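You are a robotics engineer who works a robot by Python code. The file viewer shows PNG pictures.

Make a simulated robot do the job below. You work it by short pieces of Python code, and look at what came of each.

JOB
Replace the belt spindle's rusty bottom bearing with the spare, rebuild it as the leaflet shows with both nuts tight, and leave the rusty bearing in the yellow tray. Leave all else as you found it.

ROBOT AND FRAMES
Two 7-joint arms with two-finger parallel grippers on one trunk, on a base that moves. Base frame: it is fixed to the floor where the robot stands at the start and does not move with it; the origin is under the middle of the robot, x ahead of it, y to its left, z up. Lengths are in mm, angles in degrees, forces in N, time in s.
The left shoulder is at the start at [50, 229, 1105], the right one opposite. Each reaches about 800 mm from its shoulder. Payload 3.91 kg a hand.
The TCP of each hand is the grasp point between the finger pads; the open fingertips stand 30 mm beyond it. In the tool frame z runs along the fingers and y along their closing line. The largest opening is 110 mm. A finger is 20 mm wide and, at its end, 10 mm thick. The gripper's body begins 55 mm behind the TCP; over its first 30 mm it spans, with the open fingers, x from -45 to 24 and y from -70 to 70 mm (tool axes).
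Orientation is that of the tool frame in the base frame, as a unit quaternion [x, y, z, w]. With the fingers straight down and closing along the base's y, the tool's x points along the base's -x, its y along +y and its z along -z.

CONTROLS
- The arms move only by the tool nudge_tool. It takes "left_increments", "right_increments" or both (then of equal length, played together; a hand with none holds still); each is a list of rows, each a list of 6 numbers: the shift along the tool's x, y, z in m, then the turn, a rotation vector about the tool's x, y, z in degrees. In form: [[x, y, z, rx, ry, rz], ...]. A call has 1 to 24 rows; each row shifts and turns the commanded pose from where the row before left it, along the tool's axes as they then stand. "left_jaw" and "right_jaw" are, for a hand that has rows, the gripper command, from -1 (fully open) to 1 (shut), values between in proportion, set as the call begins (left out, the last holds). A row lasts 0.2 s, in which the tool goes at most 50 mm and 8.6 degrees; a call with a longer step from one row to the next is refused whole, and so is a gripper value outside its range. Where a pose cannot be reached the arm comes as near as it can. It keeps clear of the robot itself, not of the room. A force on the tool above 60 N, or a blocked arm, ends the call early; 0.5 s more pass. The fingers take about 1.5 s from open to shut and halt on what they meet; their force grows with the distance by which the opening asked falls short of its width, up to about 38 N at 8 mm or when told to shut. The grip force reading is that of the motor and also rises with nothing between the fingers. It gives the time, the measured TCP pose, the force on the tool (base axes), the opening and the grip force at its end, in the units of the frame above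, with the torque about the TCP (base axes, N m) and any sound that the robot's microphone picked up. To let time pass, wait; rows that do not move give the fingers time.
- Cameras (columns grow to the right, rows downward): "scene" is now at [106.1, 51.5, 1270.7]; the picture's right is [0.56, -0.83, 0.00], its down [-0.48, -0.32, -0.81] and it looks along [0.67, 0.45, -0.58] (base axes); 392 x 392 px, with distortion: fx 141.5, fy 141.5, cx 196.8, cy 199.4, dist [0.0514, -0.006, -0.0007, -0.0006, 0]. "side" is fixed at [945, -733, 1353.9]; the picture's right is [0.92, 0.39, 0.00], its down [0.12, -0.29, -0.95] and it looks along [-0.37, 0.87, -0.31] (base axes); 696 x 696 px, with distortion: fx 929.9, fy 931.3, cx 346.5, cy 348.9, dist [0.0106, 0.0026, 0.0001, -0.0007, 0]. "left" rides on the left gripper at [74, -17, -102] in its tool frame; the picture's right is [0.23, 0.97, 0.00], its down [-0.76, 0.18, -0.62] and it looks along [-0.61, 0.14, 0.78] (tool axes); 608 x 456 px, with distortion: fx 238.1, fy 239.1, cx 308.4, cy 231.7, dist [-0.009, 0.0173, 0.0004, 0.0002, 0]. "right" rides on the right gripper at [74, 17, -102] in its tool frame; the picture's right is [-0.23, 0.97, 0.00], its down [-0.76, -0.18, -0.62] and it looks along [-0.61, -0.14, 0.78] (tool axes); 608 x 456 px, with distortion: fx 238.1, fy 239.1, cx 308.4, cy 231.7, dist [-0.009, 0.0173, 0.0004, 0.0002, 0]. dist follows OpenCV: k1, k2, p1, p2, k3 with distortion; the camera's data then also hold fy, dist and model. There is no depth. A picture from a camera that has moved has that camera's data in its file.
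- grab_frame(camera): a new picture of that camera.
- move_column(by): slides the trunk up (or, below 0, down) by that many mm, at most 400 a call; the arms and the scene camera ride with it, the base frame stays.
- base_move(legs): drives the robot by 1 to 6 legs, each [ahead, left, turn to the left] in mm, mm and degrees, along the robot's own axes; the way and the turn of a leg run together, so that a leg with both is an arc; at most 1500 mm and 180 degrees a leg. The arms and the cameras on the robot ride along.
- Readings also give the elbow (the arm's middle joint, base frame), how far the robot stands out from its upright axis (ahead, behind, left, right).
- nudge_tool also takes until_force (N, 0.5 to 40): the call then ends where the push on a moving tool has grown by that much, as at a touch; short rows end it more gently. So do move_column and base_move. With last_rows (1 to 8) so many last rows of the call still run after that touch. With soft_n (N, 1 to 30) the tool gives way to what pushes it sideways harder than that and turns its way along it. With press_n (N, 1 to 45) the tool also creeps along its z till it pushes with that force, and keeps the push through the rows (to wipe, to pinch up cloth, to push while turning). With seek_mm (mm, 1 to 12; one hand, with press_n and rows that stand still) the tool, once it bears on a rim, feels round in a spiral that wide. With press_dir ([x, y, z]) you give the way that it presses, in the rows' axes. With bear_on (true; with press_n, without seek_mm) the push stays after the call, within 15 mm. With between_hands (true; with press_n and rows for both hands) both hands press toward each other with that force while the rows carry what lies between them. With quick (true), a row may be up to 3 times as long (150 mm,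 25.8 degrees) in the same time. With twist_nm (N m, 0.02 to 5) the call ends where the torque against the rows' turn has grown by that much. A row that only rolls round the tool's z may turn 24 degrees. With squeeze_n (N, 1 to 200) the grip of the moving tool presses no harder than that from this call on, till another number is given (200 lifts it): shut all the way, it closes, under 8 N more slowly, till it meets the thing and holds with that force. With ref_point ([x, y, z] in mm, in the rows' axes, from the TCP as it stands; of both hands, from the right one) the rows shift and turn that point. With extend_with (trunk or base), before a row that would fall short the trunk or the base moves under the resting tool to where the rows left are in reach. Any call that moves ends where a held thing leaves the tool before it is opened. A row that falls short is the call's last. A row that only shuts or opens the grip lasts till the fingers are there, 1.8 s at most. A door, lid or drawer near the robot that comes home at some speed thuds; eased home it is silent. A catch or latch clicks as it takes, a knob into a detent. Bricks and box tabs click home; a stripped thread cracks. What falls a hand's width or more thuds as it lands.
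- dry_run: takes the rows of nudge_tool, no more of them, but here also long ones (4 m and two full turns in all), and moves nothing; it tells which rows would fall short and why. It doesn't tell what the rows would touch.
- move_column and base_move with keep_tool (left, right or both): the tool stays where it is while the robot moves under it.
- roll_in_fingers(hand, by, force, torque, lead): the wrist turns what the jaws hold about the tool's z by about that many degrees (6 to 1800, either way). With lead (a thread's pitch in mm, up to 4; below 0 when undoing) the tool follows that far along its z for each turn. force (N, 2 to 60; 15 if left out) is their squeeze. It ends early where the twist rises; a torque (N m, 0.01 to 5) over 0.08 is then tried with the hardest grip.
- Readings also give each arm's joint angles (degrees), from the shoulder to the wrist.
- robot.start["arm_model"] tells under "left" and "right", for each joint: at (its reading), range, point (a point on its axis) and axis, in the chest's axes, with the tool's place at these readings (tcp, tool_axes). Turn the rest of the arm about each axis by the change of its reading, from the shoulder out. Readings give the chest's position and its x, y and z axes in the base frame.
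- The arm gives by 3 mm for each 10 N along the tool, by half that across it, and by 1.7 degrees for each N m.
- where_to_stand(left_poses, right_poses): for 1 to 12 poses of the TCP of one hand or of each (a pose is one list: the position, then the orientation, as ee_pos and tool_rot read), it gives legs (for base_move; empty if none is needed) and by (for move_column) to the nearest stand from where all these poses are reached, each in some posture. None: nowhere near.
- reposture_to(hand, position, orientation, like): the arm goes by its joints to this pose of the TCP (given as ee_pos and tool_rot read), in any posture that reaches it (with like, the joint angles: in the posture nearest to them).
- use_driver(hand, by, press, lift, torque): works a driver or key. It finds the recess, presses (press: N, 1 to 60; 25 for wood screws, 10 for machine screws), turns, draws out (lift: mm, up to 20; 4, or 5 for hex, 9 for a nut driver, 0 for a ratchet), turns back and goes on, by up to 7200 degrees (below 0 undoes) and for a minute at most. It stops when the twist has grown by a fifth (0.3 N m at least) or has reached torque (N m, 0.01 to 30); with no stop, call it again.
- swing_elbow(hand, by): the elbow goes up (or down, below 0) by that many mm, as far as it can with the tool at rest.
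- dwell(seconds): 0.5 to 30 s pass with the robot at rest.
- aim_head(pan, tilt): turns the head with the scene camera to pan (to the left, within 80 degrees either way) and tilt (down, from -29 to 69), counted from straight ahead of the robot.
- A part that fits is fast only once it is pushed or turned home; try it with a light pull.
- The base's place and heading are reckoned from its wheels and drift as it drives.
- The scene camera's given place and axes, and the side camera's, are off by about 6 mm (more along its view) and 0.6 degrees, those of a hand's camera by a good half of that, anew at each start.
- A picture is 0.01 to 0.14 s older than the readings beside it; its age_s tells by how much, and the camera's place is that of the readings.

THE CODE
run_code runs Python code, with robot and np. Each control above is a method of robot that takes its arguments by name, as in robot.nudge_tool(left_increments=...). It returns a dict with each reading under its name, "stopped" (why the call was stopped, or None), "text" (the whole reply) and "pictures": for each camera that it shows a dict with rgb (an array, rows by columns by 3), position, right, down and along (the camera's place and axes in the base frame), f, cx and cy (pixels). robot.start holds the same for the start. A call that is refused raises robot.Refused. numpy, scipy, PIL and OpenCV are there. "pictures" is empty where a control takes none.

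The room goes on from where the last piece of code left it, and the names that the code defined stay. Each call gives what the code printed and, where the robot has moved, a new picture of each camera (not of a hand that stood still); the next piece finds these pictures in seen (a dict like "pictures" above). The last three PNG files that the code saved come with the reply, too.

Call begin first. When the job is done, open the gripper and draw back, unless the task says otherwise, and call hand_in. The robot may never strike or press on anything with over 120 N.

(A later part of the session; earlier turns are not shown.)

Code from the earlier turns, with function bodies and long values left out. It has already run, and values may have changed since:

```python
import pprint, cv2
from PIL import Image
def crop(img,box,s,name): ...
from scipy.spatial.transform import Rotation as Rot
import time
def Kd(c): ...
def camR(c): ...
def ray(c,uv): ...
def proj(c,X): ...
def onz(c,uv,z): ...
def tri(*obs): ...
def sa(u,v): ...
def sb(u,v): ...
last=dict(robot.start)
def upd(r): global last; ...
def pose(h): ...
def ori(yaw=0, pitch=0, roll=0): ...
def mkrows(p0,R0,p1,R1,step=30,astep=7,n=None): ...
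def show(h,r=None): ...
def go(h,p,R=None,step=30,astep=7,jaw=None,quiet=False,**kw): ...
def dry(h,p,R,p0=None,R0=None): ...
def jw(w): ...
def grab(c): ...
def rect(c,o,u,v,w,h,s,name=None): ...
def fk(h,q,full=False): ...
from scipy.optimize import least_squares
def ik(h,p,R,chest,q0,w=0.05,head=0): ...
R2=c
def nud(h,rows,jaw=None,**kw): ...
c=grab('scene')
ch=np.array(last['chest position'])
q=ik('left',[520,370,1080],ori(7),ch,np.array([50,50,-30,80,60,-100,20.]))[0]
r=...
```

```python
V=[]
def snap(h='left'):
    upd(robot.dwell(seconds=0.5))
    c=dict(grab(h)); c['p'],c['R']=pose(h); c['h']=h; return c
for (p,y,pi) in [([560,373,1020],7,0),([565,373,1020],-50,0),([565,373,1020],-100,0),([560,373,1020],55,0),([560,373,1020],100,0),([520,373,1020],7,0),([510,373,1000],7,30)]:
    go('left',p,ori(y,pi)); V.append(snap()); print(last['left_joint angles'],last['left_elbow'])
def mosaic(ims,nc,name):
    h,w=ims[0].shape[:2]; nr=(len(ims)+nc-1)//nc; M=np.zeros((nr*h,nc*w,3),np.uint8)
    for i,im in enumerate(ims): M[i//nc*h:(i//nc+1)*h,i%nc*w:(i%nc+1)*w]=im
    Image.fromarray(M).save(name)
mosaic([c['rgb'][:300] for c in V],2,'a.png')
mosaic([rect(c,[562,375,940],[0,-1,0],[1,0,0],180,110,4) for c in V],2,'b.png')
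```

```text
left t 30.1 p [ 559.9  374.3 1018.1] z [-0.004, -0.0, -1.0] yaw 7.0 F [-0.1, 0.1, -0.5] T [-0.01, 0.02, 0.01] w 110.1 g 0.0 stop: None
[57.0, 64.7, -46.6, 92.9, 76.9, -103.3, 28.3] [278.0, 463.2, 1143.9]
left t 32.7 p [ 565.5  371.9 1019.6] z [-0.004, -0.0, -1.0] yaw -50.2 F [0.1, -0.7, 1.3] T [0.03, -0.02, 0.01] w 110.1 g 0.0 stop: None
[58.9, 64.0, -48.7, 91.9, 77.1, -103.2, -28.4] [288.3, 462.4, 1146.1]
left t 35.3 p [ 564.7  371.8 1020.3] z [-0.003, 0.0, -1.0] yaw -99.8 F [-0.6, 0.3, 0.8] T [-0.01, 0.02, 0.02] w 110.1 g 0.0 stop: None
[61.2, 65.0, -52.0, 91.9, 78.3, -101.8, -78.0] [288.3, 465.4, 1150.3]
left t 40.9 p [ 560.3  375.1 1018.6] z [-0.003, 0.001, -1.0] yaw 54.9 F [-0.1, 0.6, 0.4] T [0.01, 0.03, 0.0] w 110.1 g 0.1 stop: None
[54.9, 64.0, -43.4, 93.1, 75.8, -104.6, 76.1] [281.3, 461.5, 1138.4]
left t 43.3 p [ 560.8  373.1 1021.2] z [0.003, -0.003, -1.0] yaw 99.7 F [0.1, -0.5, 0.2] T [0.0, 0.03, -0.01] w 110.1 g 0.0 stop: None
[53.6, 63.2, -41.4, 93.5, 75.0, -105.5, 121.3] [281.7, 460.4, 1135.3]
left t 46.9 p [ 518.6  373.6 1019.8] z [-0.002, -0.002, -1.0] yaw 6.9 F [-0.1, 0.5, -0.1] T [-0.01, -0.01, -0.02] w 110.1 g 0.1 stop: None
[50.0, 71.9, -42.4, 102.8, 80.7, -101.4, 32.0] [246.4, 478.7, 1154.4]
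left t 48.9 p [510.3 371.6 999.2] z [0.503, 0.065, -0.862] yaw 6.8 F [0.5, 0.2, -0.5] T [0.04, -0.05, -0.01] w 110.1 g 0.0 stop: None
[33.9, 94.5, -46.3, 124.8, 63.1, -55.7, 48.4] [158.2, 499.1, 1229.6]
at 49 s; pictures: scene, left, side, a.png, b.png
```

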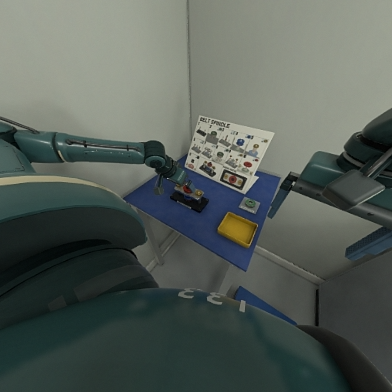

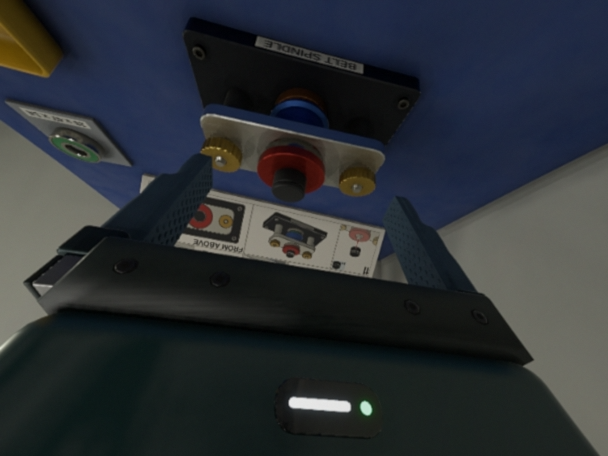

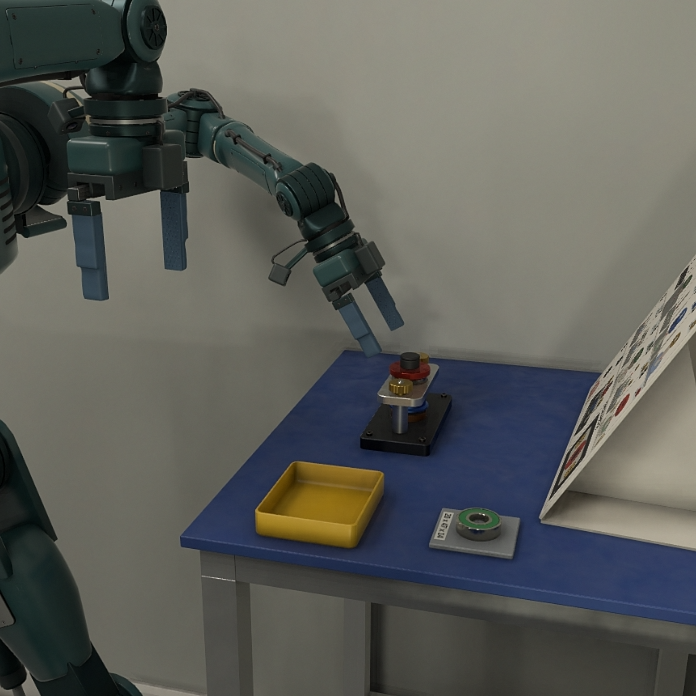

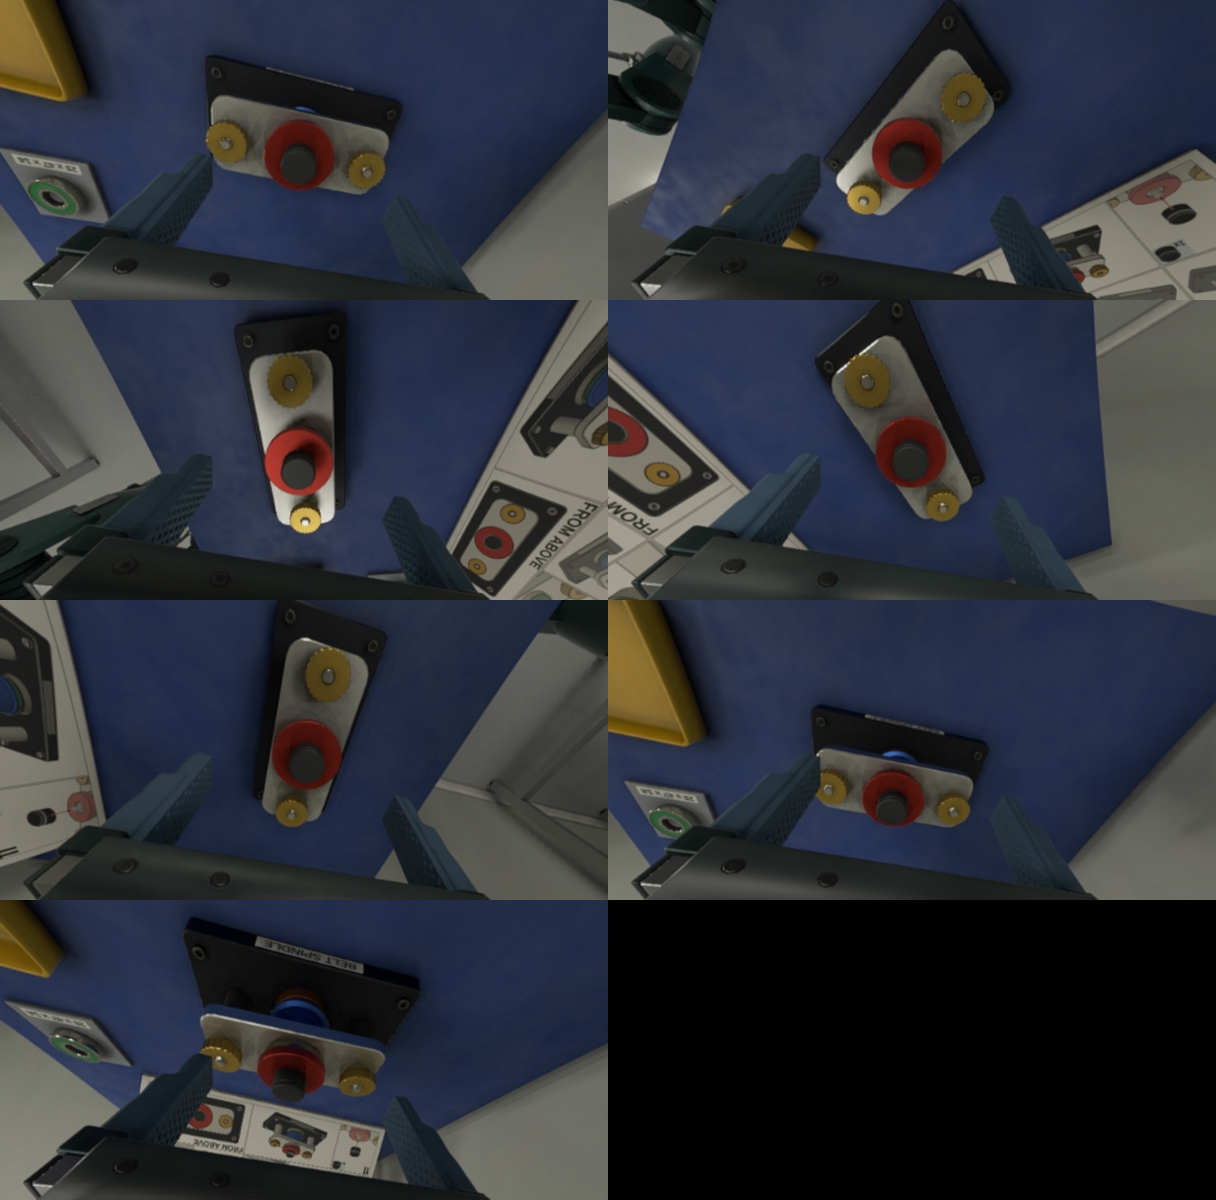

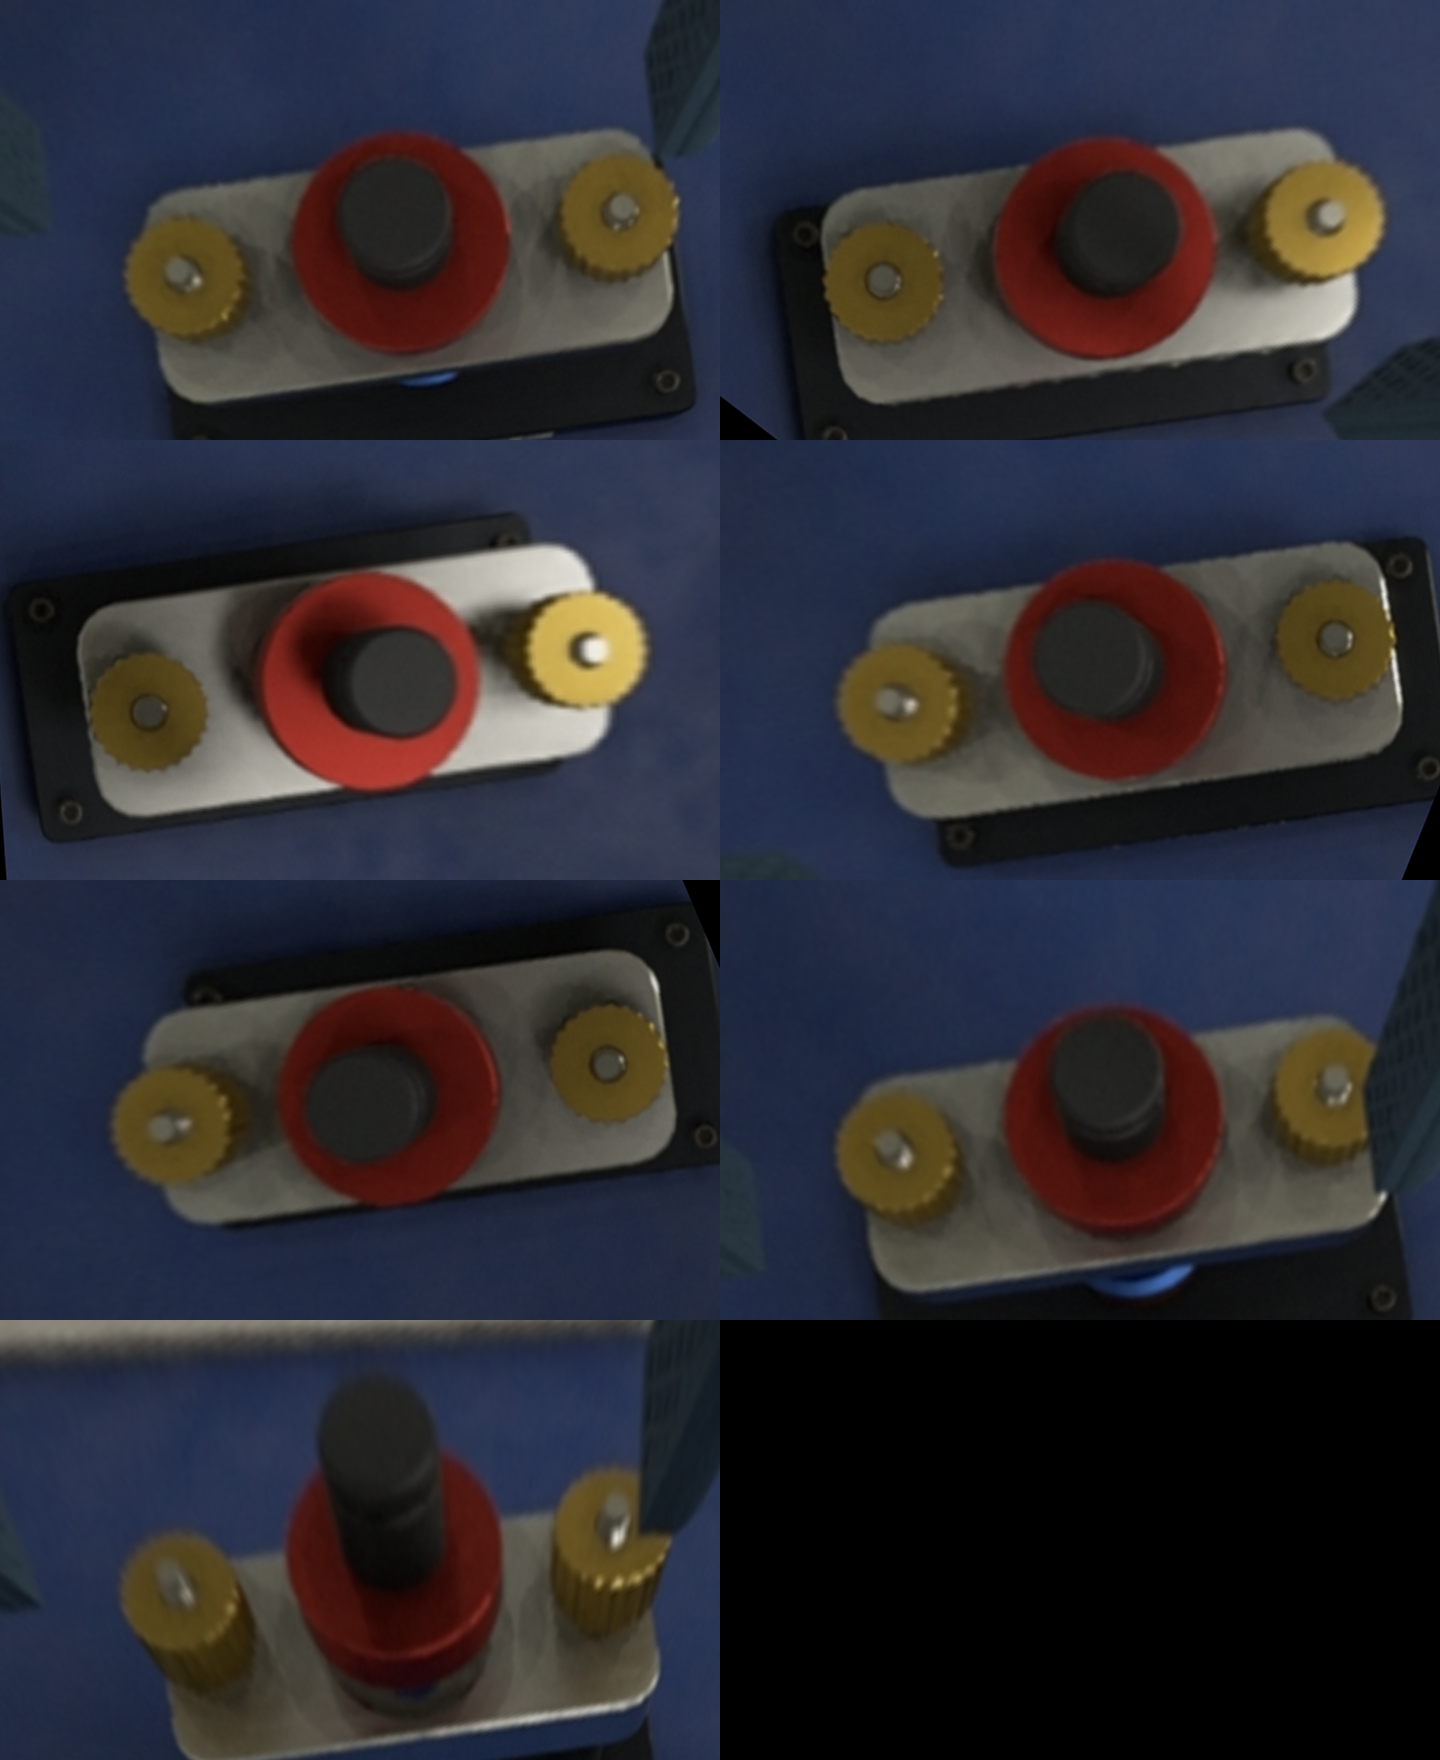

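```python
def r2p(c,uv,o=(562,375,940),w=180,h=110,s=4):
    X=np.array([o[0]+h/2-uv[1]/s,o[1]-(uv[0]/s-w/2),o[2]]); return proj(c,X)[0]
cl=[dict(sL=(179,272),sR=(622,207),cap=(394,212),nr=(667,381)),
dict(sL=(163,281),sR=(607,214),cap=(405,226),fl=(85,233),nr=(584,371),nl=(113,438)),
dict(sL=(149,271),sR=(594,210),cap=(401,242),fl=(41,170),nl=(71,371),fr=(508,101)),
dict(sL=(170,261),sR=(615,198),cap=(370,217),fr=(680,125),nr=(709,328),nl=(240,396)),
dict(sL=(164,249),sR=(607,184),cap=(362,225),fr=(677,54),nr=(705,256),fl=(206,117)),
dict(sL=(168,264),sR=(615,199),cap=(386,191),nr=(662,418)),
dict(sL=(172,249),sR=(616,182),cap=(378,110))]
OBS=[(c,k,r2p(c,uv)) for c,d in zip(V,cl) for k,uv in d.items()]
OBS+=[(V[6],'nr',np.array([198.5,52.5])),(V[6],'nl',np.array([403,104]))]
def corr(c,x):
    R=camR(c); d=dict(c); d['position']=np.array(c['position'])+R@x[:3]; R2=R@Rot.from_rotvec(np.radians(x[3:6])).as_matrix()
    d['right'],d['down'],d['along']=R2.T; return d
def ba(OBS):
    names=sorted({k for _,k,_ in OBS}); X0=[tri(*[(c,uv) for c,kk,uv in OBS if kk==k])[0] for k in names]
    def f(x):
        r=[proj(corr(c,x),x[6+3*names.index(k):9+3*names.index(k)])[0]-uv for c,k,uv in OBS]
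        return np.r_[np.concatenate(r)/0.5,x[:3]/3,x[3:6]/0.3]
    s=least_squares(f,np.r_[np.zeros(6),np.concatenate(X0)]); cov=np.linalg.inv(s.jac.T@s.jac); sd=np.sqrt(np.diag(cov))
    print('corr',s.x[:6],'sd',sd[:6],'rms px',np.sqrt(np.mean(s.fun[:-6]**2))*.5)
    for i,k in enumerate(names): print(k,s.x[6+3*i:9+3*i],sd[6+3*i:9+3*i])
    return s.x[:6],{k:s.x[6+3*i:9+3*i] for i,k in enumerate(names)},s
CL,PT,s=ba(OBS)
print(np.linalg.norm(PT['sL']-PT['sR']),(PT['sL']+PT['sR'])/2,np.degrees(np.arctan2(*(PT['sL']-PT['sR'])[[0,1]])))
for (c,k,uv),r in zip(OBS,s.fun[:-6].reshape(-1,2)*.5): print(k,r,end='; ')
print(); print('tool-frame shift',V[0]['R'].inv().apply(camR(V[0])@CL[:3]))
```

```text
corr [ 2.43  6.96  1.65  0.55 -0.1   0.42] sd [0.46 0.82 1.16 0.16 0.15 0.16] rms px 0.6801721317384
cap [559.24 369.42 962.88] [0.17 0.16 0.62]
fl [583.05 452.6  880.79] [0.44 0.59 1.41]
fr [604.09 296.   879.46] [0.5  0.58 1.44]
nl [514.4  443.33 881.78] [0.42 0.52 0.66]
nr [535.61 286.83 882.14] [0.38 0.55 0.6 ]
sL [551.81 423.57 947.3 ] [0.25 0.33 0.58]
sR [566.28 315.93 947.89] [0.26 0.36 0.57]
108.61388059911529 [559.05 369.75 947.6 ] -7.658389670249246
sL [1.12 1.08]; sR [1.79 0.9 ]; cap [1.37 0.72]; nr [1.45 0.72]; sL [0.68 0.36]; sR [-0.05 -0.2 ]; cap [ 0.42 -0.76]; fl [ 0.28 -0.01]; nr [0.38 0.19]; nl [0.15 0.52]; sL [-1.34  0.3 ]; sR [-0.53  0.35]; cap [-0.63  0.2 ]; fl [0.4  0.09]; nl [-1.32 -0.59]; fr [-0.56 -0.21]; sL [-1.31 -0.45]; sR [-1.45 -0.15]; cap [-1.4  -0.69]; fr [-0.44 -0.11]; nr [-0.62 -0.23]; nl [-0.74  0.03]; sL [ 0.26 -0.13]; sR [ 1.2  -0.16]; cap [ 0.9 -0.4]; fr [-0.17  0.18]; nr [1.01 0.05]; fl [ 0.77 -0.03]; sL [-0.97 -0.42]; sR [-0.22 -0.29]; cap [-0.65  0.11]; nr [-0.32 -0.86]; sL [ 0.61 -0.39]; sR [ 0.21 -0.16]; cap [0.23 0.35]; nr [-0.19  0.16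]; nl [-0.51 -0.2 ]; 
tool-frame shift [-5.76  3.82 -3.05]
at 49 s; pictures: none, as the robot has not moved
```

```python
def mark(c,Xs,box,s,cols=None,im=None):
    x0,y0,x1,y1=box
    if im is None: im=cv2.resize(c['rgb'][y0:y1,x0:x1],None,fx=s,fy=s,interpolation=cv2.INTER_CUBIC)
    for i,uv in enumerate(proj(c,Xs)):
        cv2.circle(im,(int(round((uv[0]-x0+.5)*s-.5)),int(round((uv[1]-y0+.5)*s-.5))),2,cols or (255,0,0),-1)
    return im
c=V[2]; tips=np.array([[sx*10,sy*(55+t),30] for sx in(-1,1) for sy in(-1,1) for t in(0,10)]); Xs=c['p']+c['R'].apply(tips)
c2=dict(c); c2['rgb']=np.clip(c['rgb']*2.0,0,255).astype(np.uint8)
im=mark(c2,Xs,(160,130,450,260),5); im=mark(corr(c2,CL),Xs,(160,130,450,260),5,(0,255,0),im); Image.fromarray(im).save('a.png')
for c in V: print(c['R'].inv().apply(c['position']-c['p']), c['R'].inv().apply(c['along']).round(4).tolist())
```

```text
[  74.91  -17.62 -101.35] [-0.6075, 0.1388, 0.7821]
[  74.44  -18.49 -102.18] [-0.6063, 0.1414, 0.7825]
[  75.68  -17.22 -101.25] [-0.6074, 0.142, 0.7817]
[  75.23  -15.76 -102.6 ] [-0.6075, 0.1417, 0.7816]
[  74.91  -15.84 -101.36] [-0.6074, 0.14, 0.7819]
[  74.41  -16.01 -101.46] [-0.6104, 0.1392, 0.7797]
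[  73.31  -16.64 -102.48] [-0.6041, 0.1422, 0.7841]
at 49 s; pictures: a.png
```

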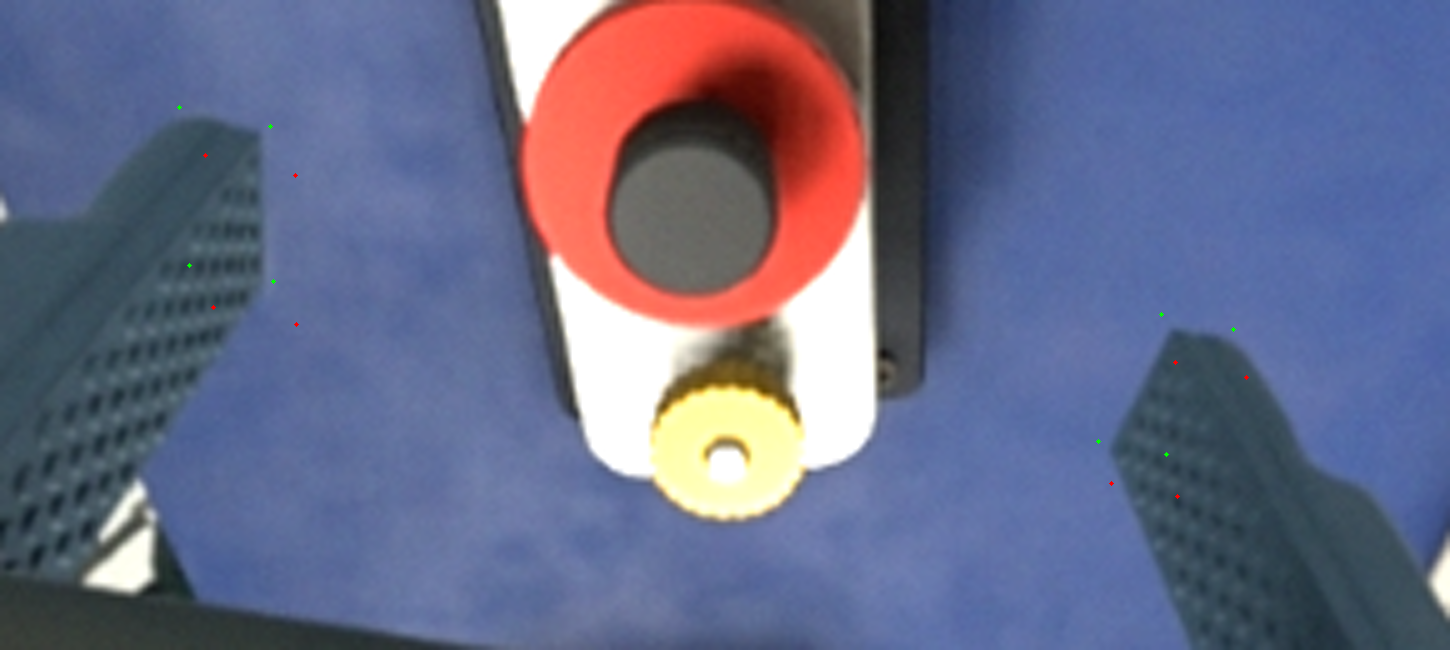

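```python
go('left',[559,370,1020],ori(7.7,0)); print(last['left_joint angles'],last['left_elbow'])
r=upd(robot.swing_elbow(hand='left',by=-100)); show('left'); print(last['left_joint angles'],last['left_elbow'])
for i in range(5):
    r=upd(robot.dwell(seconds=0.5)); print('dw',r['t'],r['left_ee_pos'],r['left_tool_rot'],r['chest position'],r['left_ft_force'])
    g=robot.grab_frame(camera='left'); print('  gr',g.get('t'),g.get('left_ee_pos'),g['pictures']['left']['position'],g['pictures']['left']['along'].round(4).tolist())
print(g['text']); print(r['text'])
```

```text
left t 50.8 p [ 558.9  368.8 1019.9] z [0.0, -0.004, -1.0] yaw 7.6 F [0.0, -0.4, 0.1] T [-0.01, -0.01, 0.0] w 110.1 g 0.1 stop: None
[57.0, 64.5, -46.2, 93.7, 77.1, -103.8, 30.0] [282.0, 462.6, 1142.9]
left t 51.8 p [ 558.4  370.  1020.1] z [-0.001, -0.008, -1.0] yaw 7.8 F [0.5, -0.2, 0.3] T [0.0, 0.01, 0.03] w 110.1 g 0.1 stop: None
[43.6, 55.1, -23.9, 93.5, 65.1, -114.5, 25.8] [289.2, 437.4, 1093.6]
dw 52.3 [558.2, 370.0, 1020.3] [-0.066, 0.998, -0.003, -0.001] [102.8, -39.6, 1212.4] [-0.3, -0.5, -0.3]
  gr None None [ 489.4  344.1 1122. ] [0.5826, 0.2171, -0.7832]
dw 52.9 [558.2, 370.1, 1020.4] [-0.066, 0.998, -0.003, -0.001] [102.8, -39.6, 1212.4] [-0.5, 0.0, 0.4]
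  gr None None [ 489.4  344.1 1122. ] [0.5827, 0.2172, -0.7831]
dw 53.4 [558.2, 370.1, 1020.4] [-0.066, 0.998, -0.003, -0.001] [102.8, -39.6, 1212.4] [0.2, -0.1, -0.6]
  gr None None [ 489.4  344.2 1122.1] [0.5827, 0.2172, -0.7831]
dw 53.9 [558.2, 370.1, 1020.4] [-0.066, 0.998, -0.003, -0.001] [102.8, -39.6, 1212.4] [0.1, -0.1, 0.3]
  gr None None [ 489.3  344.2 1122. ] [0.5826, 0.2172, -0.7832]
dw 54.4 [558.2, 370.1, 1020.3] [-0.066, 0.998, -0.003, -0.001] [102.8, -39.6, 1212.4] [-0.1, 1.0, -0.6]
  gr None None [ 489.4  344.1 1122. ] [0.5826, 0.2171, -0.7832]
taken
t: 54.4
left_ee_pos: [558.2, 370.1, 1020.3]
left_tool_rot: [-0.066, 0.998, -0.003, -0.001]
left_ft_force: [-0.1, 1.0, -0.6]
left_mean force: [-0.38, 0.06, 0.29]
left_ft_torque: [0.0, 0.01, -0.03]
left_gripper_width: 110.1
left_grip_force: 0.1
left_joint angles: [43.8, 55.2, -24.1, 93.6, 65.1, -114.4, 25.9]
left_elbow: [290.5, 439.4, 1094.9]
right_ee_pos: [440.2, -39.0, 1169.5]
right_tool_rot: [0.0, 1.0, 0.001, 0.0]
right_ft_force: [0.1, 0.3, -0.6]
right_mean force: [-0.61, -0.04, -0.26]
right_ft_torque: [0.05, -0.01, -0.01]
right_gripper_width: 109.9
right_grip_force: 0.0
right_joint angles: [113.0, 16.8, -86.0, 106.6, -65.8, 93.5, -88.4]
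right_elbow: [427.2, -336.3, 1331.0]
trunk travel left (down, up): [-433.0, 70.0]
robot x, y, heading: [101.5, -40.5, -0.2]
stands out: [505.0, 295.0, 548.0, 351.0]
chest position: [102.8, -39.6, 1212.4]
chest axes: [[1.0, 0.0009, 0.0], [-0.0009, 1.0, 0.0], [0.0, 0.0, 1.0]]
head pan, tilt: [40.1, 45.0]
at 54 s; pictures: scene, left, side
```

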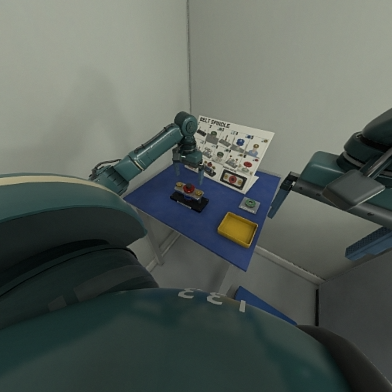

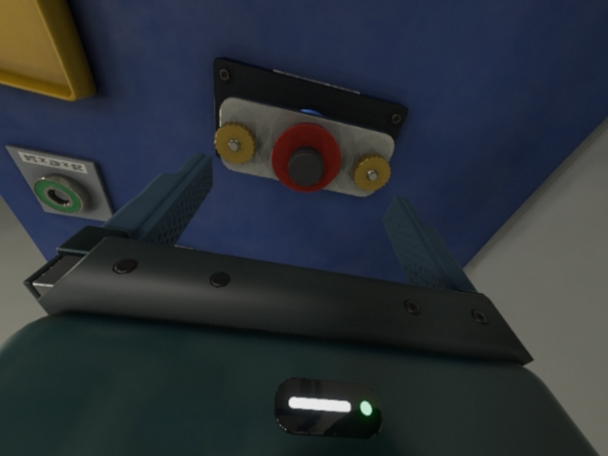

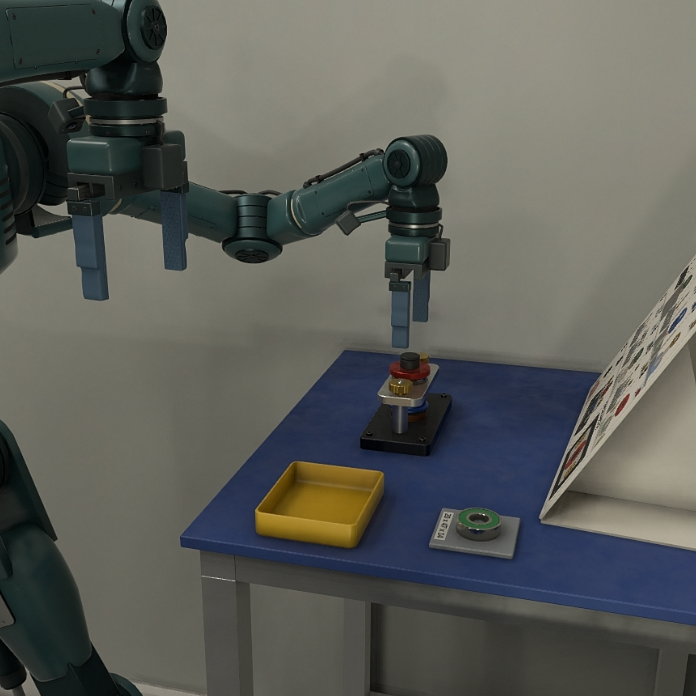

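```python
def shift(a,b,box=(210,60,410,200)):
    x0,y0,x1,y1=box; A=cv2.cvtColor(a['rgb'][y0:y1,x0:x1],cv2.COLOR_RGB2GRAY).astype(np.float32);B=cv2.cvtColor(b['rgb'][y0:y1,x0:x1],cv2.COLOR_RGB2GRAY).astype(np.float32)
    W=np.eye(2,3,dtype=np.float32); cc,W=cv2.findTransformECC(A,B,W,cv2.MOTION_TRANSLATION,(3,100,1e-6)); return W[:,2]
ref=snap()
for rows in ([[0.02,0,0,0,0,0]]*3,[[0,0.02,0,0,0,0]]*3,[[0,0,-0.02,0,0,0]]*3,[[0,-0.02,0,0,0,0]]*3,[[0,0,0,0,0,8]]*6,[[0,0,-0.02,0,0,0]]*3,[[0,0,-0.002,0,0,0]]*1):
    nud('left',rows); a=np.array(last['left_ee_pos']); nud('left',[[-x for x in r] for r in rows]); b=np.array(last['left_ee_pos']); c=snap()
    print(rows[0],a,b,c['p'],c['R'].apply([0,0,1]).round(4).tolist(),c['position'],'px',shift(ref,c),last['left_elbow'])
```

```text
[0.02, 0, 0, 0, 0, 0] [ 500.5  360.5 1020.3] [ 557.6  370.3 1020.3] [ 557.5  370.4 1020.3] [-0.0036, -0.0062, -1.0] [ 487.4  341.9 1123.2] px [0.58 1.35] [280.4, 460.0, 1136.7]
[0, 0.02, 0, 0, 0, 0] [ 550.6  428.7 1020. ] [ 557.2  368.5 1020.2] [ 557.4  368.8 1020.2] [0.0003, -0.004, -1.0] [ 485.1  342.3 1122. ] px [-0.38  2.24] [282.7, 460.4, 1130.5]
[0, 0, -0.02, 0, 0, 0] [ 558.9  367.6 1080.5] [ 559.1  369.2 1021. ] [ 560.2  370.  1021.9] [-0.0017, -0.0041, -1.0] [ 488.4  343.6 1123.3] px [ 0.44 -0.6 ] [280.6, 466.1, 1151.3]
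[0, -0.02, 0, 0, 0, 0] [ 566.6  310.6 1023. ] [ 558.6  370.5 1020.6] [ 558.5  370.4 1020.8] [0.0004, -0.006, -1.0] [ 486.7  343.4 1122.7] px [-0.59  1.55] [278.7, 466.7, 1150.8]
[0, 0, 0, 0, 0, 8] [ 560.1  369.7 1020.6] [ 560.   370.  1020.7] [ 560.1  369.9 1020.8] [0.0004, -0.006, -1.0] [ 486.3  343.3 1123.2] px [-0.61 -0.34] [277.9, 463.5, 1148.8]
[0, 0, -0.02, 0, 0, 0] [ 558.9  371.  1081.2] [ 559.2  369.9 1020.3] [ 559.2  369.9 1020.4] [0.0004, -0.006, -1.0] [ 488.1  344.1 1122.7] px [-1.17  0.22] [276.8, 468.2, 1156.6]
[0, 0, -0.002, 0, 0, 0] [ 559.   370.7 1021.6] [ 558.  370. 1020.] [ 558.   370.  1019.9] [0.0004, -0.006, -1.0] [ 488.1  344.3 1122.8] px [-1.26  0.16] [276.8, 468.2, 1156.6]
at 73 s; pictures: scene, side
```

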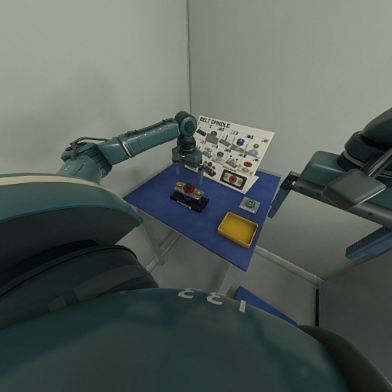

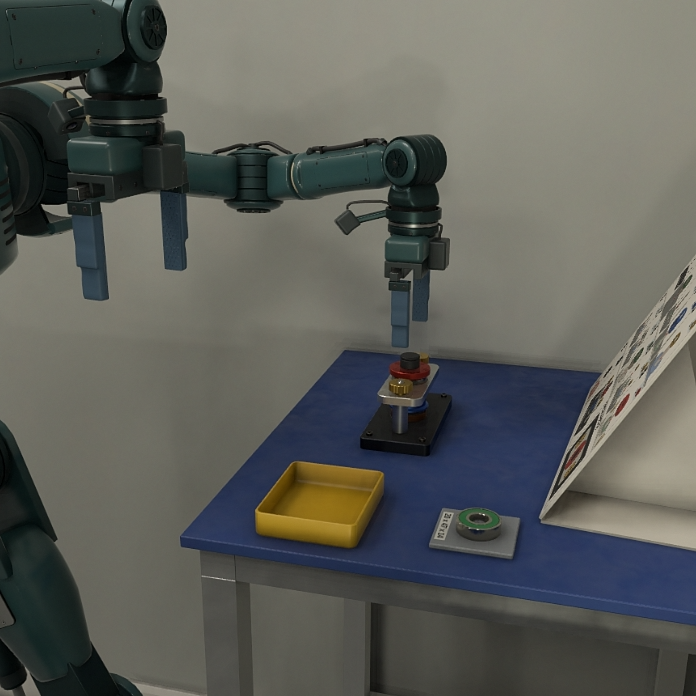

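```python
CMD={}
def sync(h,keepR=False):
    p,R=pose(h); CMD[h]=(p,CMD[h][1] if keepR else R)
sync('right'); 
CMD['left']=(np.array([558.7,369.9,1020.5]),Rot.from_rotvec([-0.0055,0.0005,0])*ori(7.7))
print(CMD['left'][1].apply([0,0,1]).round(4).tolist())
def go(h,p=None,R=None,step=30,astep=7,jaw=None,quiet=False,d=None,**kw):
    p0,R0=CMD[h]
    if R is None: R=R0
    if p is None: p=p0+(np.array(d,float) if d is not None else 0)
    p=np.array(p,float)
    rows=mkrows(p0,R0,p,R,step,astep); bad=False
    for i in range(0,len(rows),24):
        r=nud(h,rows[i:i+24],jaw,**kw)
        if r['stopped'] or 'out of reach' in r['text']: bad=True; break
    CMD[h]=(p,R)
    pm,Rm=pose(h)
    if bad:
        same=(R0.inv()*R).magnitude()<1e-4
        sync(h,keepR=same and (Rm.inv()*R).magnitude()<0.02)
    elif np.linalg.norm(pm-p)>3 or (Rm.inv()*R).magnitude()>0.02: print('  !! off cmd',pm-p,np.degrees((Rm*R.inv()).as_rotvec()))
    if not quiet: show(h)
    return r
def grip(h,w,n=1,**kw):
    j=1.0 if w is None else jw(w)
    r=nud(h,[[0,0,0,0,0,0]]*n,j,**kw); show(h); return r
YAW=7.7
go('left',[470,360,1000],ori(YAW),jaw=1)
go('left',[470,360,905],ori(YAW))
r=go('left',[470,360,880],step=1.2,until_force=3)
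r=upd(robot.dwell(seconds=0.5)); show('left'); print(r['left_mean force'])
go('left',d=[0,0,10])
```

```text
[-0.0005, -0.0055, -1.0]
left t 74.0 p [469.8 357.9 999. ] z [-0.001, 0.008, -1.0] yaw 7.7 F [0.8, -0.2, -0.2] T [-0.03, -0.02, -0.03] w 0.0 g 0.4 stop: None
left t 75.3 p [469.9 360.6 905. ] z [-0.003, 0.008, -1.0] yaw 7.7 F [0.3, -0.5, -0.8] T [-0.02, 0.0, 0.0] w 0.0 g 29.3 stop: None
  >> stopped in row 14 (left hand): the force on the tool changed by as much as was asked; the commanded pose now lies on the row's line, as far along as the tool got
left t 78.6 p [470. 360. 890.] z [-0.003, 0.008, -1.0] yaw 7.7 F [-0.7, -0.3, 0.9] T [0.01, 0.01, 0.02] w 0.0 g 29.8 stop: stopped in row 14 (left hand): the force on the tool changed by as much as was asked; the commanded pose now lies on the row's line, as far along as the tool got
left t 79.1 p [469.  360.4 890. ] z [-0.003, 0.008, -1.0] yaw 7.7 F [-1.0, -0.1, 0.7] T [-0.03, 0.0, -0.01] w 0.0 g 29.4 stop: None
[-0.11, 0.18, 0.24]
left t 79.6 p [468.4 358.2 898.7] z [-0.003, 0.008, -1.0] yaw 7.7 F [-0.1, 0.0, 0.5] T [0.0, 0.0, 0.02] w 0.0 g 29.9 stop: None
at 80 s; pictures: scene, left, side
```

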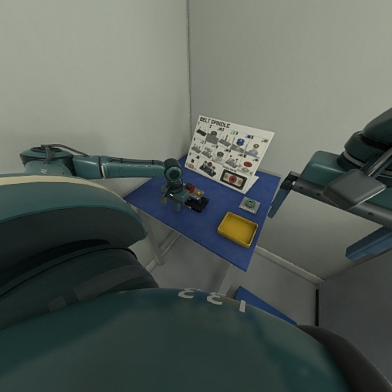

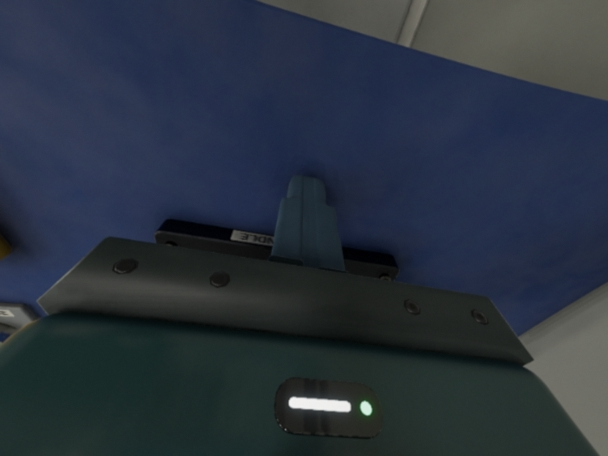

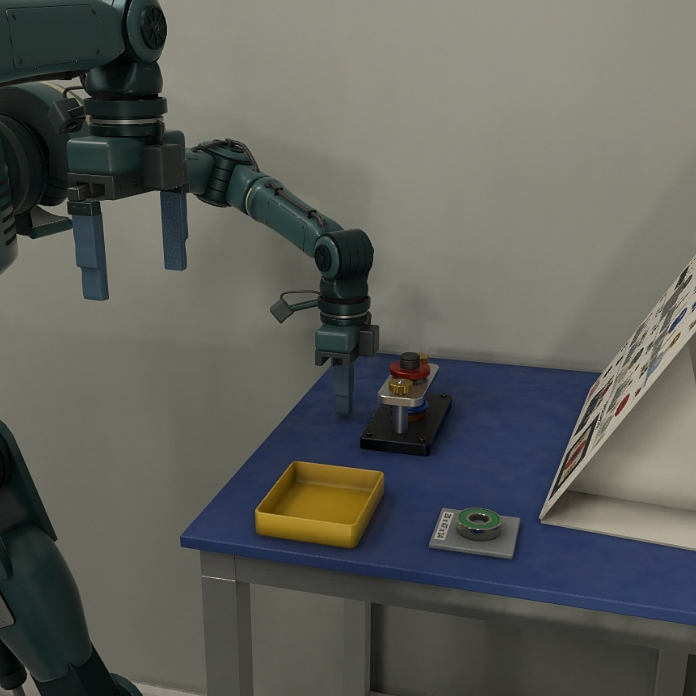

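```python
T0=time.time()
def go(h,p=None,R=None,step=30,astep=7,jaw=None,quiet=False,d=None,**kw):
    p0,R0=CMD[h]
    if R is None: R=R0
    if p is None: p=p0+(np.array(d,float) if d is not None else 0)
    p=np.array(p,float)
    rows=mkrows(p0,R0,p,R,step,astep); bad=False
    for i in range(0,len(rows),24):
        r=nud(h,rows[i:i+24],jaw,**kw)
        if r['stopped'] or 'out of reach' in r['text']: bad=True; break
    CMD[h]=(p,R)
    pm,Rm=pose(h)
    if bad:
        same=(R0.inv()*R).magnitude()<1e-4
        if same and r['stopped'] and "on the row's line" in r['stopped']:
            u=(p-p0)/np.linalg.norm(p-p0); CMD[h]=(p0+u*((pm-p0)@u),R)
        else: sync(h,keepR=same and (Rm.inv()*R).magnitude()<0.02)
    elif np.linalg.norm(pm-p)>3 or (Rm.inv()*R).magnitude()>0.02: print('  !! off cmd',pm-p,np.degrees((Rm*R.inv()).as_rotvec()))
    if not quiet: show(h)
    return r
def snap(h='left'):
    upd(robot.dwell(seconds=0.5))
    c=dict(grab(h)); c['p'],c['R']=pose(h); c['h']=h; c['cmd']=CMD[h]
    c['raw']=dict(c)
    return corr(c,CL) if h=='left' else c
# remove the tilt correction that I added
CMD['left']=(CMD['left'][0],Rot.from_rotvec([0.004,0,0])*CMD['left'][1])
go('left',[470,360,1010],ori(YAW))
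go('left',[559,369.7,1003])
r=go('left',[559,369.7,985],step=1.0,until_force=2.5)
go('left',d=[0,0,15])
print(time.time()-T0)
go('right',[470,60,1100],ori(60,20)); print(last['right_joint angles'],last['right_elbow'])
ch=np.array(last['chest position'])
for p,y,pi in (([580,230,960],97,55),([540,250,960],70,55),([500,270,960],55,55),([480,300,950],45,50)):
    print(p,ik('right',p,ori(y,pi),ch,np.array(last['right_joint angles']),w=0.02))
```

```text
left t 80.8 p [ 470.1  360.7 1011.2] z [0.0, -0.004, -1.0] yaw 7.7 F [-0.8, 0.5, 0.1] T [0.0, 0.01, -0.03] w 0.0 g 29.9 stop: None
left t 81.9 p [ 557.9  370.2 1003.4] z [-0.004, -0.004, -1.0] yaw 7.6 F [0.3, 0.0, 0.3] T [0.02, -0.01, -0.01] w 0.0 g 29.6 stop: None
  >> stopped in row 16 (left hand): the force on the tool changed by as much as was asked; the commanded pose now lies on the row's line, as far along as the tool got
left t 85.6 p [558.8 370.1 990.4] z [-0.002, -0.004, -1.0] yaw 7.6 F [-0.1, 0.4, 0.1] T [-0.03, 0.02, -0.03] w 0.0 g 28.9 stop: stopped in row 16 (left hand): the force on the tool changed by as much as was asked; the commanded pose now lies on the row's line, as far along as the tool got
left t 86.2 p [ 559.5  369.5 1005. ] z [-0.002, -0.004, -1.0] yaw 7.6 F [-0.1, 0.6, 0.3] T [-0.02, 0.03, -0.02] w 0.0 g 29.6 stop: None
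3.606414556503296
right t 88.6 p [ 470.5   61.5 1098.9] z [0.173, 0.295, -0.94] yaw 59.9 F [-0.4, 0.5, 0.5] T [-0.02, -0.01, 0.0] w 109.9 g 0.0 stop: None
[100.2, 8.6, -87.5, 105.4, -91.7, 75.4, -141.3] [458.0, -296.7, 1266.6]
[580, 230, 960] (array([  91.1,  -23. , -136.8,   42.7, -161.5,  -36. ,  -92.5]), 0.1, array([ 431., -135., 1203.]))
[540, 250, 960] (array([  72.4,  -11.3,  -96.8,   70.4, -129.2,   29.3, -150.9]), 0.0, array([ 436., -188., 1119.]))
[500, 270, 960] (array([  70. ,  -17.8,  -98.6,   75.5, -155.1,   46.9, -117.3]), 0.0, array([ 422., -155., 1110.]))
[480, 300, 950] (array([  57.9,  -23. ,  -90. ,   72.2, -163.1,   60. , -120.9]), 22.5, array([ 386., -129., 1065.]))
at 89 s; pictures: scene, right, left, side
```

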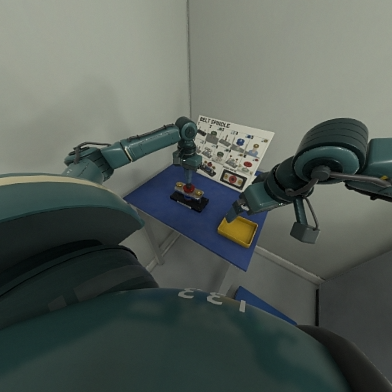

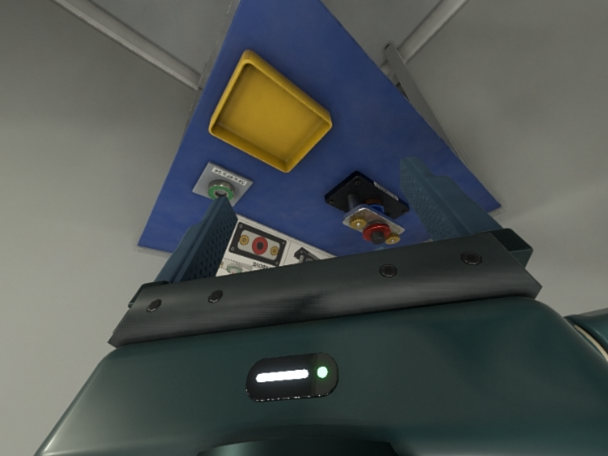

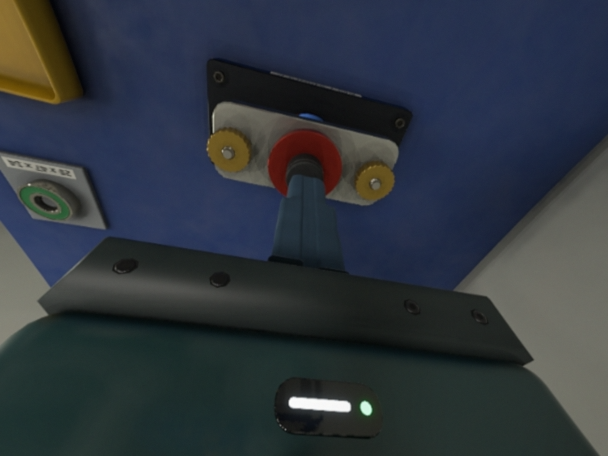

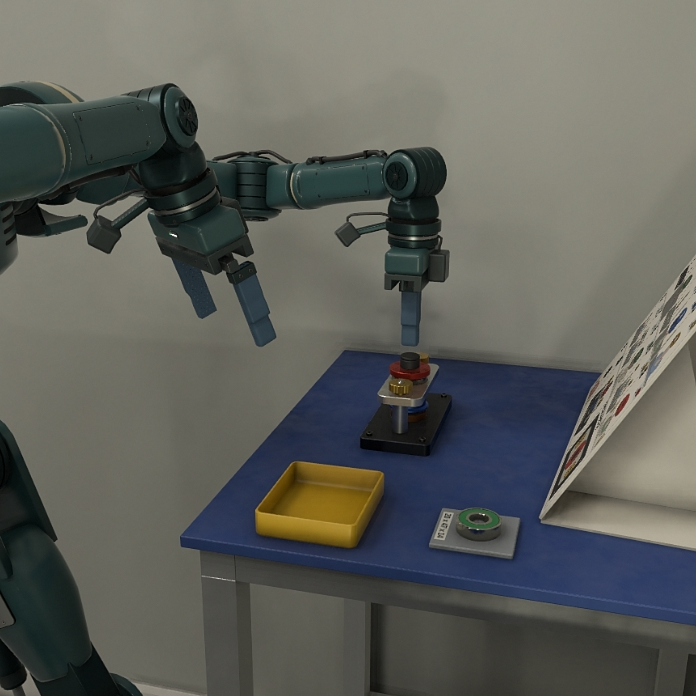

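```python
go('left',[559,369.7,1040],jaw=jw(60))
VR=[]
go('right',[470,160,1040],ori(55,40)); VR.append(snap('right')); print(last['right_joint angles'],last['right_elbow'])
go('right',[485,255,960],ori(50,55)); VR.append(snap('right')); print(last['right_joint angles'],last['right_elbow'])
c=VR[-1]
def sideview(c,o,w,h,s,name=None,gain=1.5,grid=10):
    n=np.array(o,float)-c['position']; n[2]=0; n/=np.linalg.norm(n); u=np.cross(n,[0,0,1])
    im=rect(c,o,u,[0,0,1],w,h,s); im=np.clip(im*gain,0,255).astype(np.uint8)
    if grid:
        for z in np.arange(np.ceil((o[2]-h/2)/grid)*grid,o[2]+h/2,grid):
            y=int((o[2]+h/2-z)*s); cv2.line(im,(0,y),(20,y),(255,255,0),1); cv2.putText(im,'%d'%z,(22,y+4),0,0.45,(255,255,0),1)
    if name: Image.fromarray(im).save(name)
    return im
sideview(c,[559,369.7,915],180,130,7,'a.png')
```

```text
left t 89.5 p [ 558.4  369.5 1040.8] z [0.002, -0.004, -1.0] yaw 7.7 F [0.0, 0.1, -0.2] T [-0.02, -0.02, -0.03] w 60.2 g 1.0 stop: None
right t 90.7 p [ 470.3  159.  1039.3] z [0.371, 0.526, -0.765] yaw 55.1 F [-0.2, 0.1, -0.4] T [-0.03, -0.03, -0.01] w 109.9 g 0.1 stop: None
[92.1, -2.9, -97.0, 102.6, -124.7, 59.7, -117.8] [462.3, -232.7, 1222.1]
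right t 92.6 p [486.2 254.4 959.1] z [0.527, 0.627, -0.574] yaw 49.9 F [-0.1, -0.3, 0.4] T [0.0, 0.0, 0.01] w 109.9 g 0.0 stop: None
[76.4, -18.3, -105.9, 81.1, -156.8, 51.9, -101.3] [427.8, -157.5, 1138.8]
at 93 s; pictures: scene, right, left, side, a.png
```

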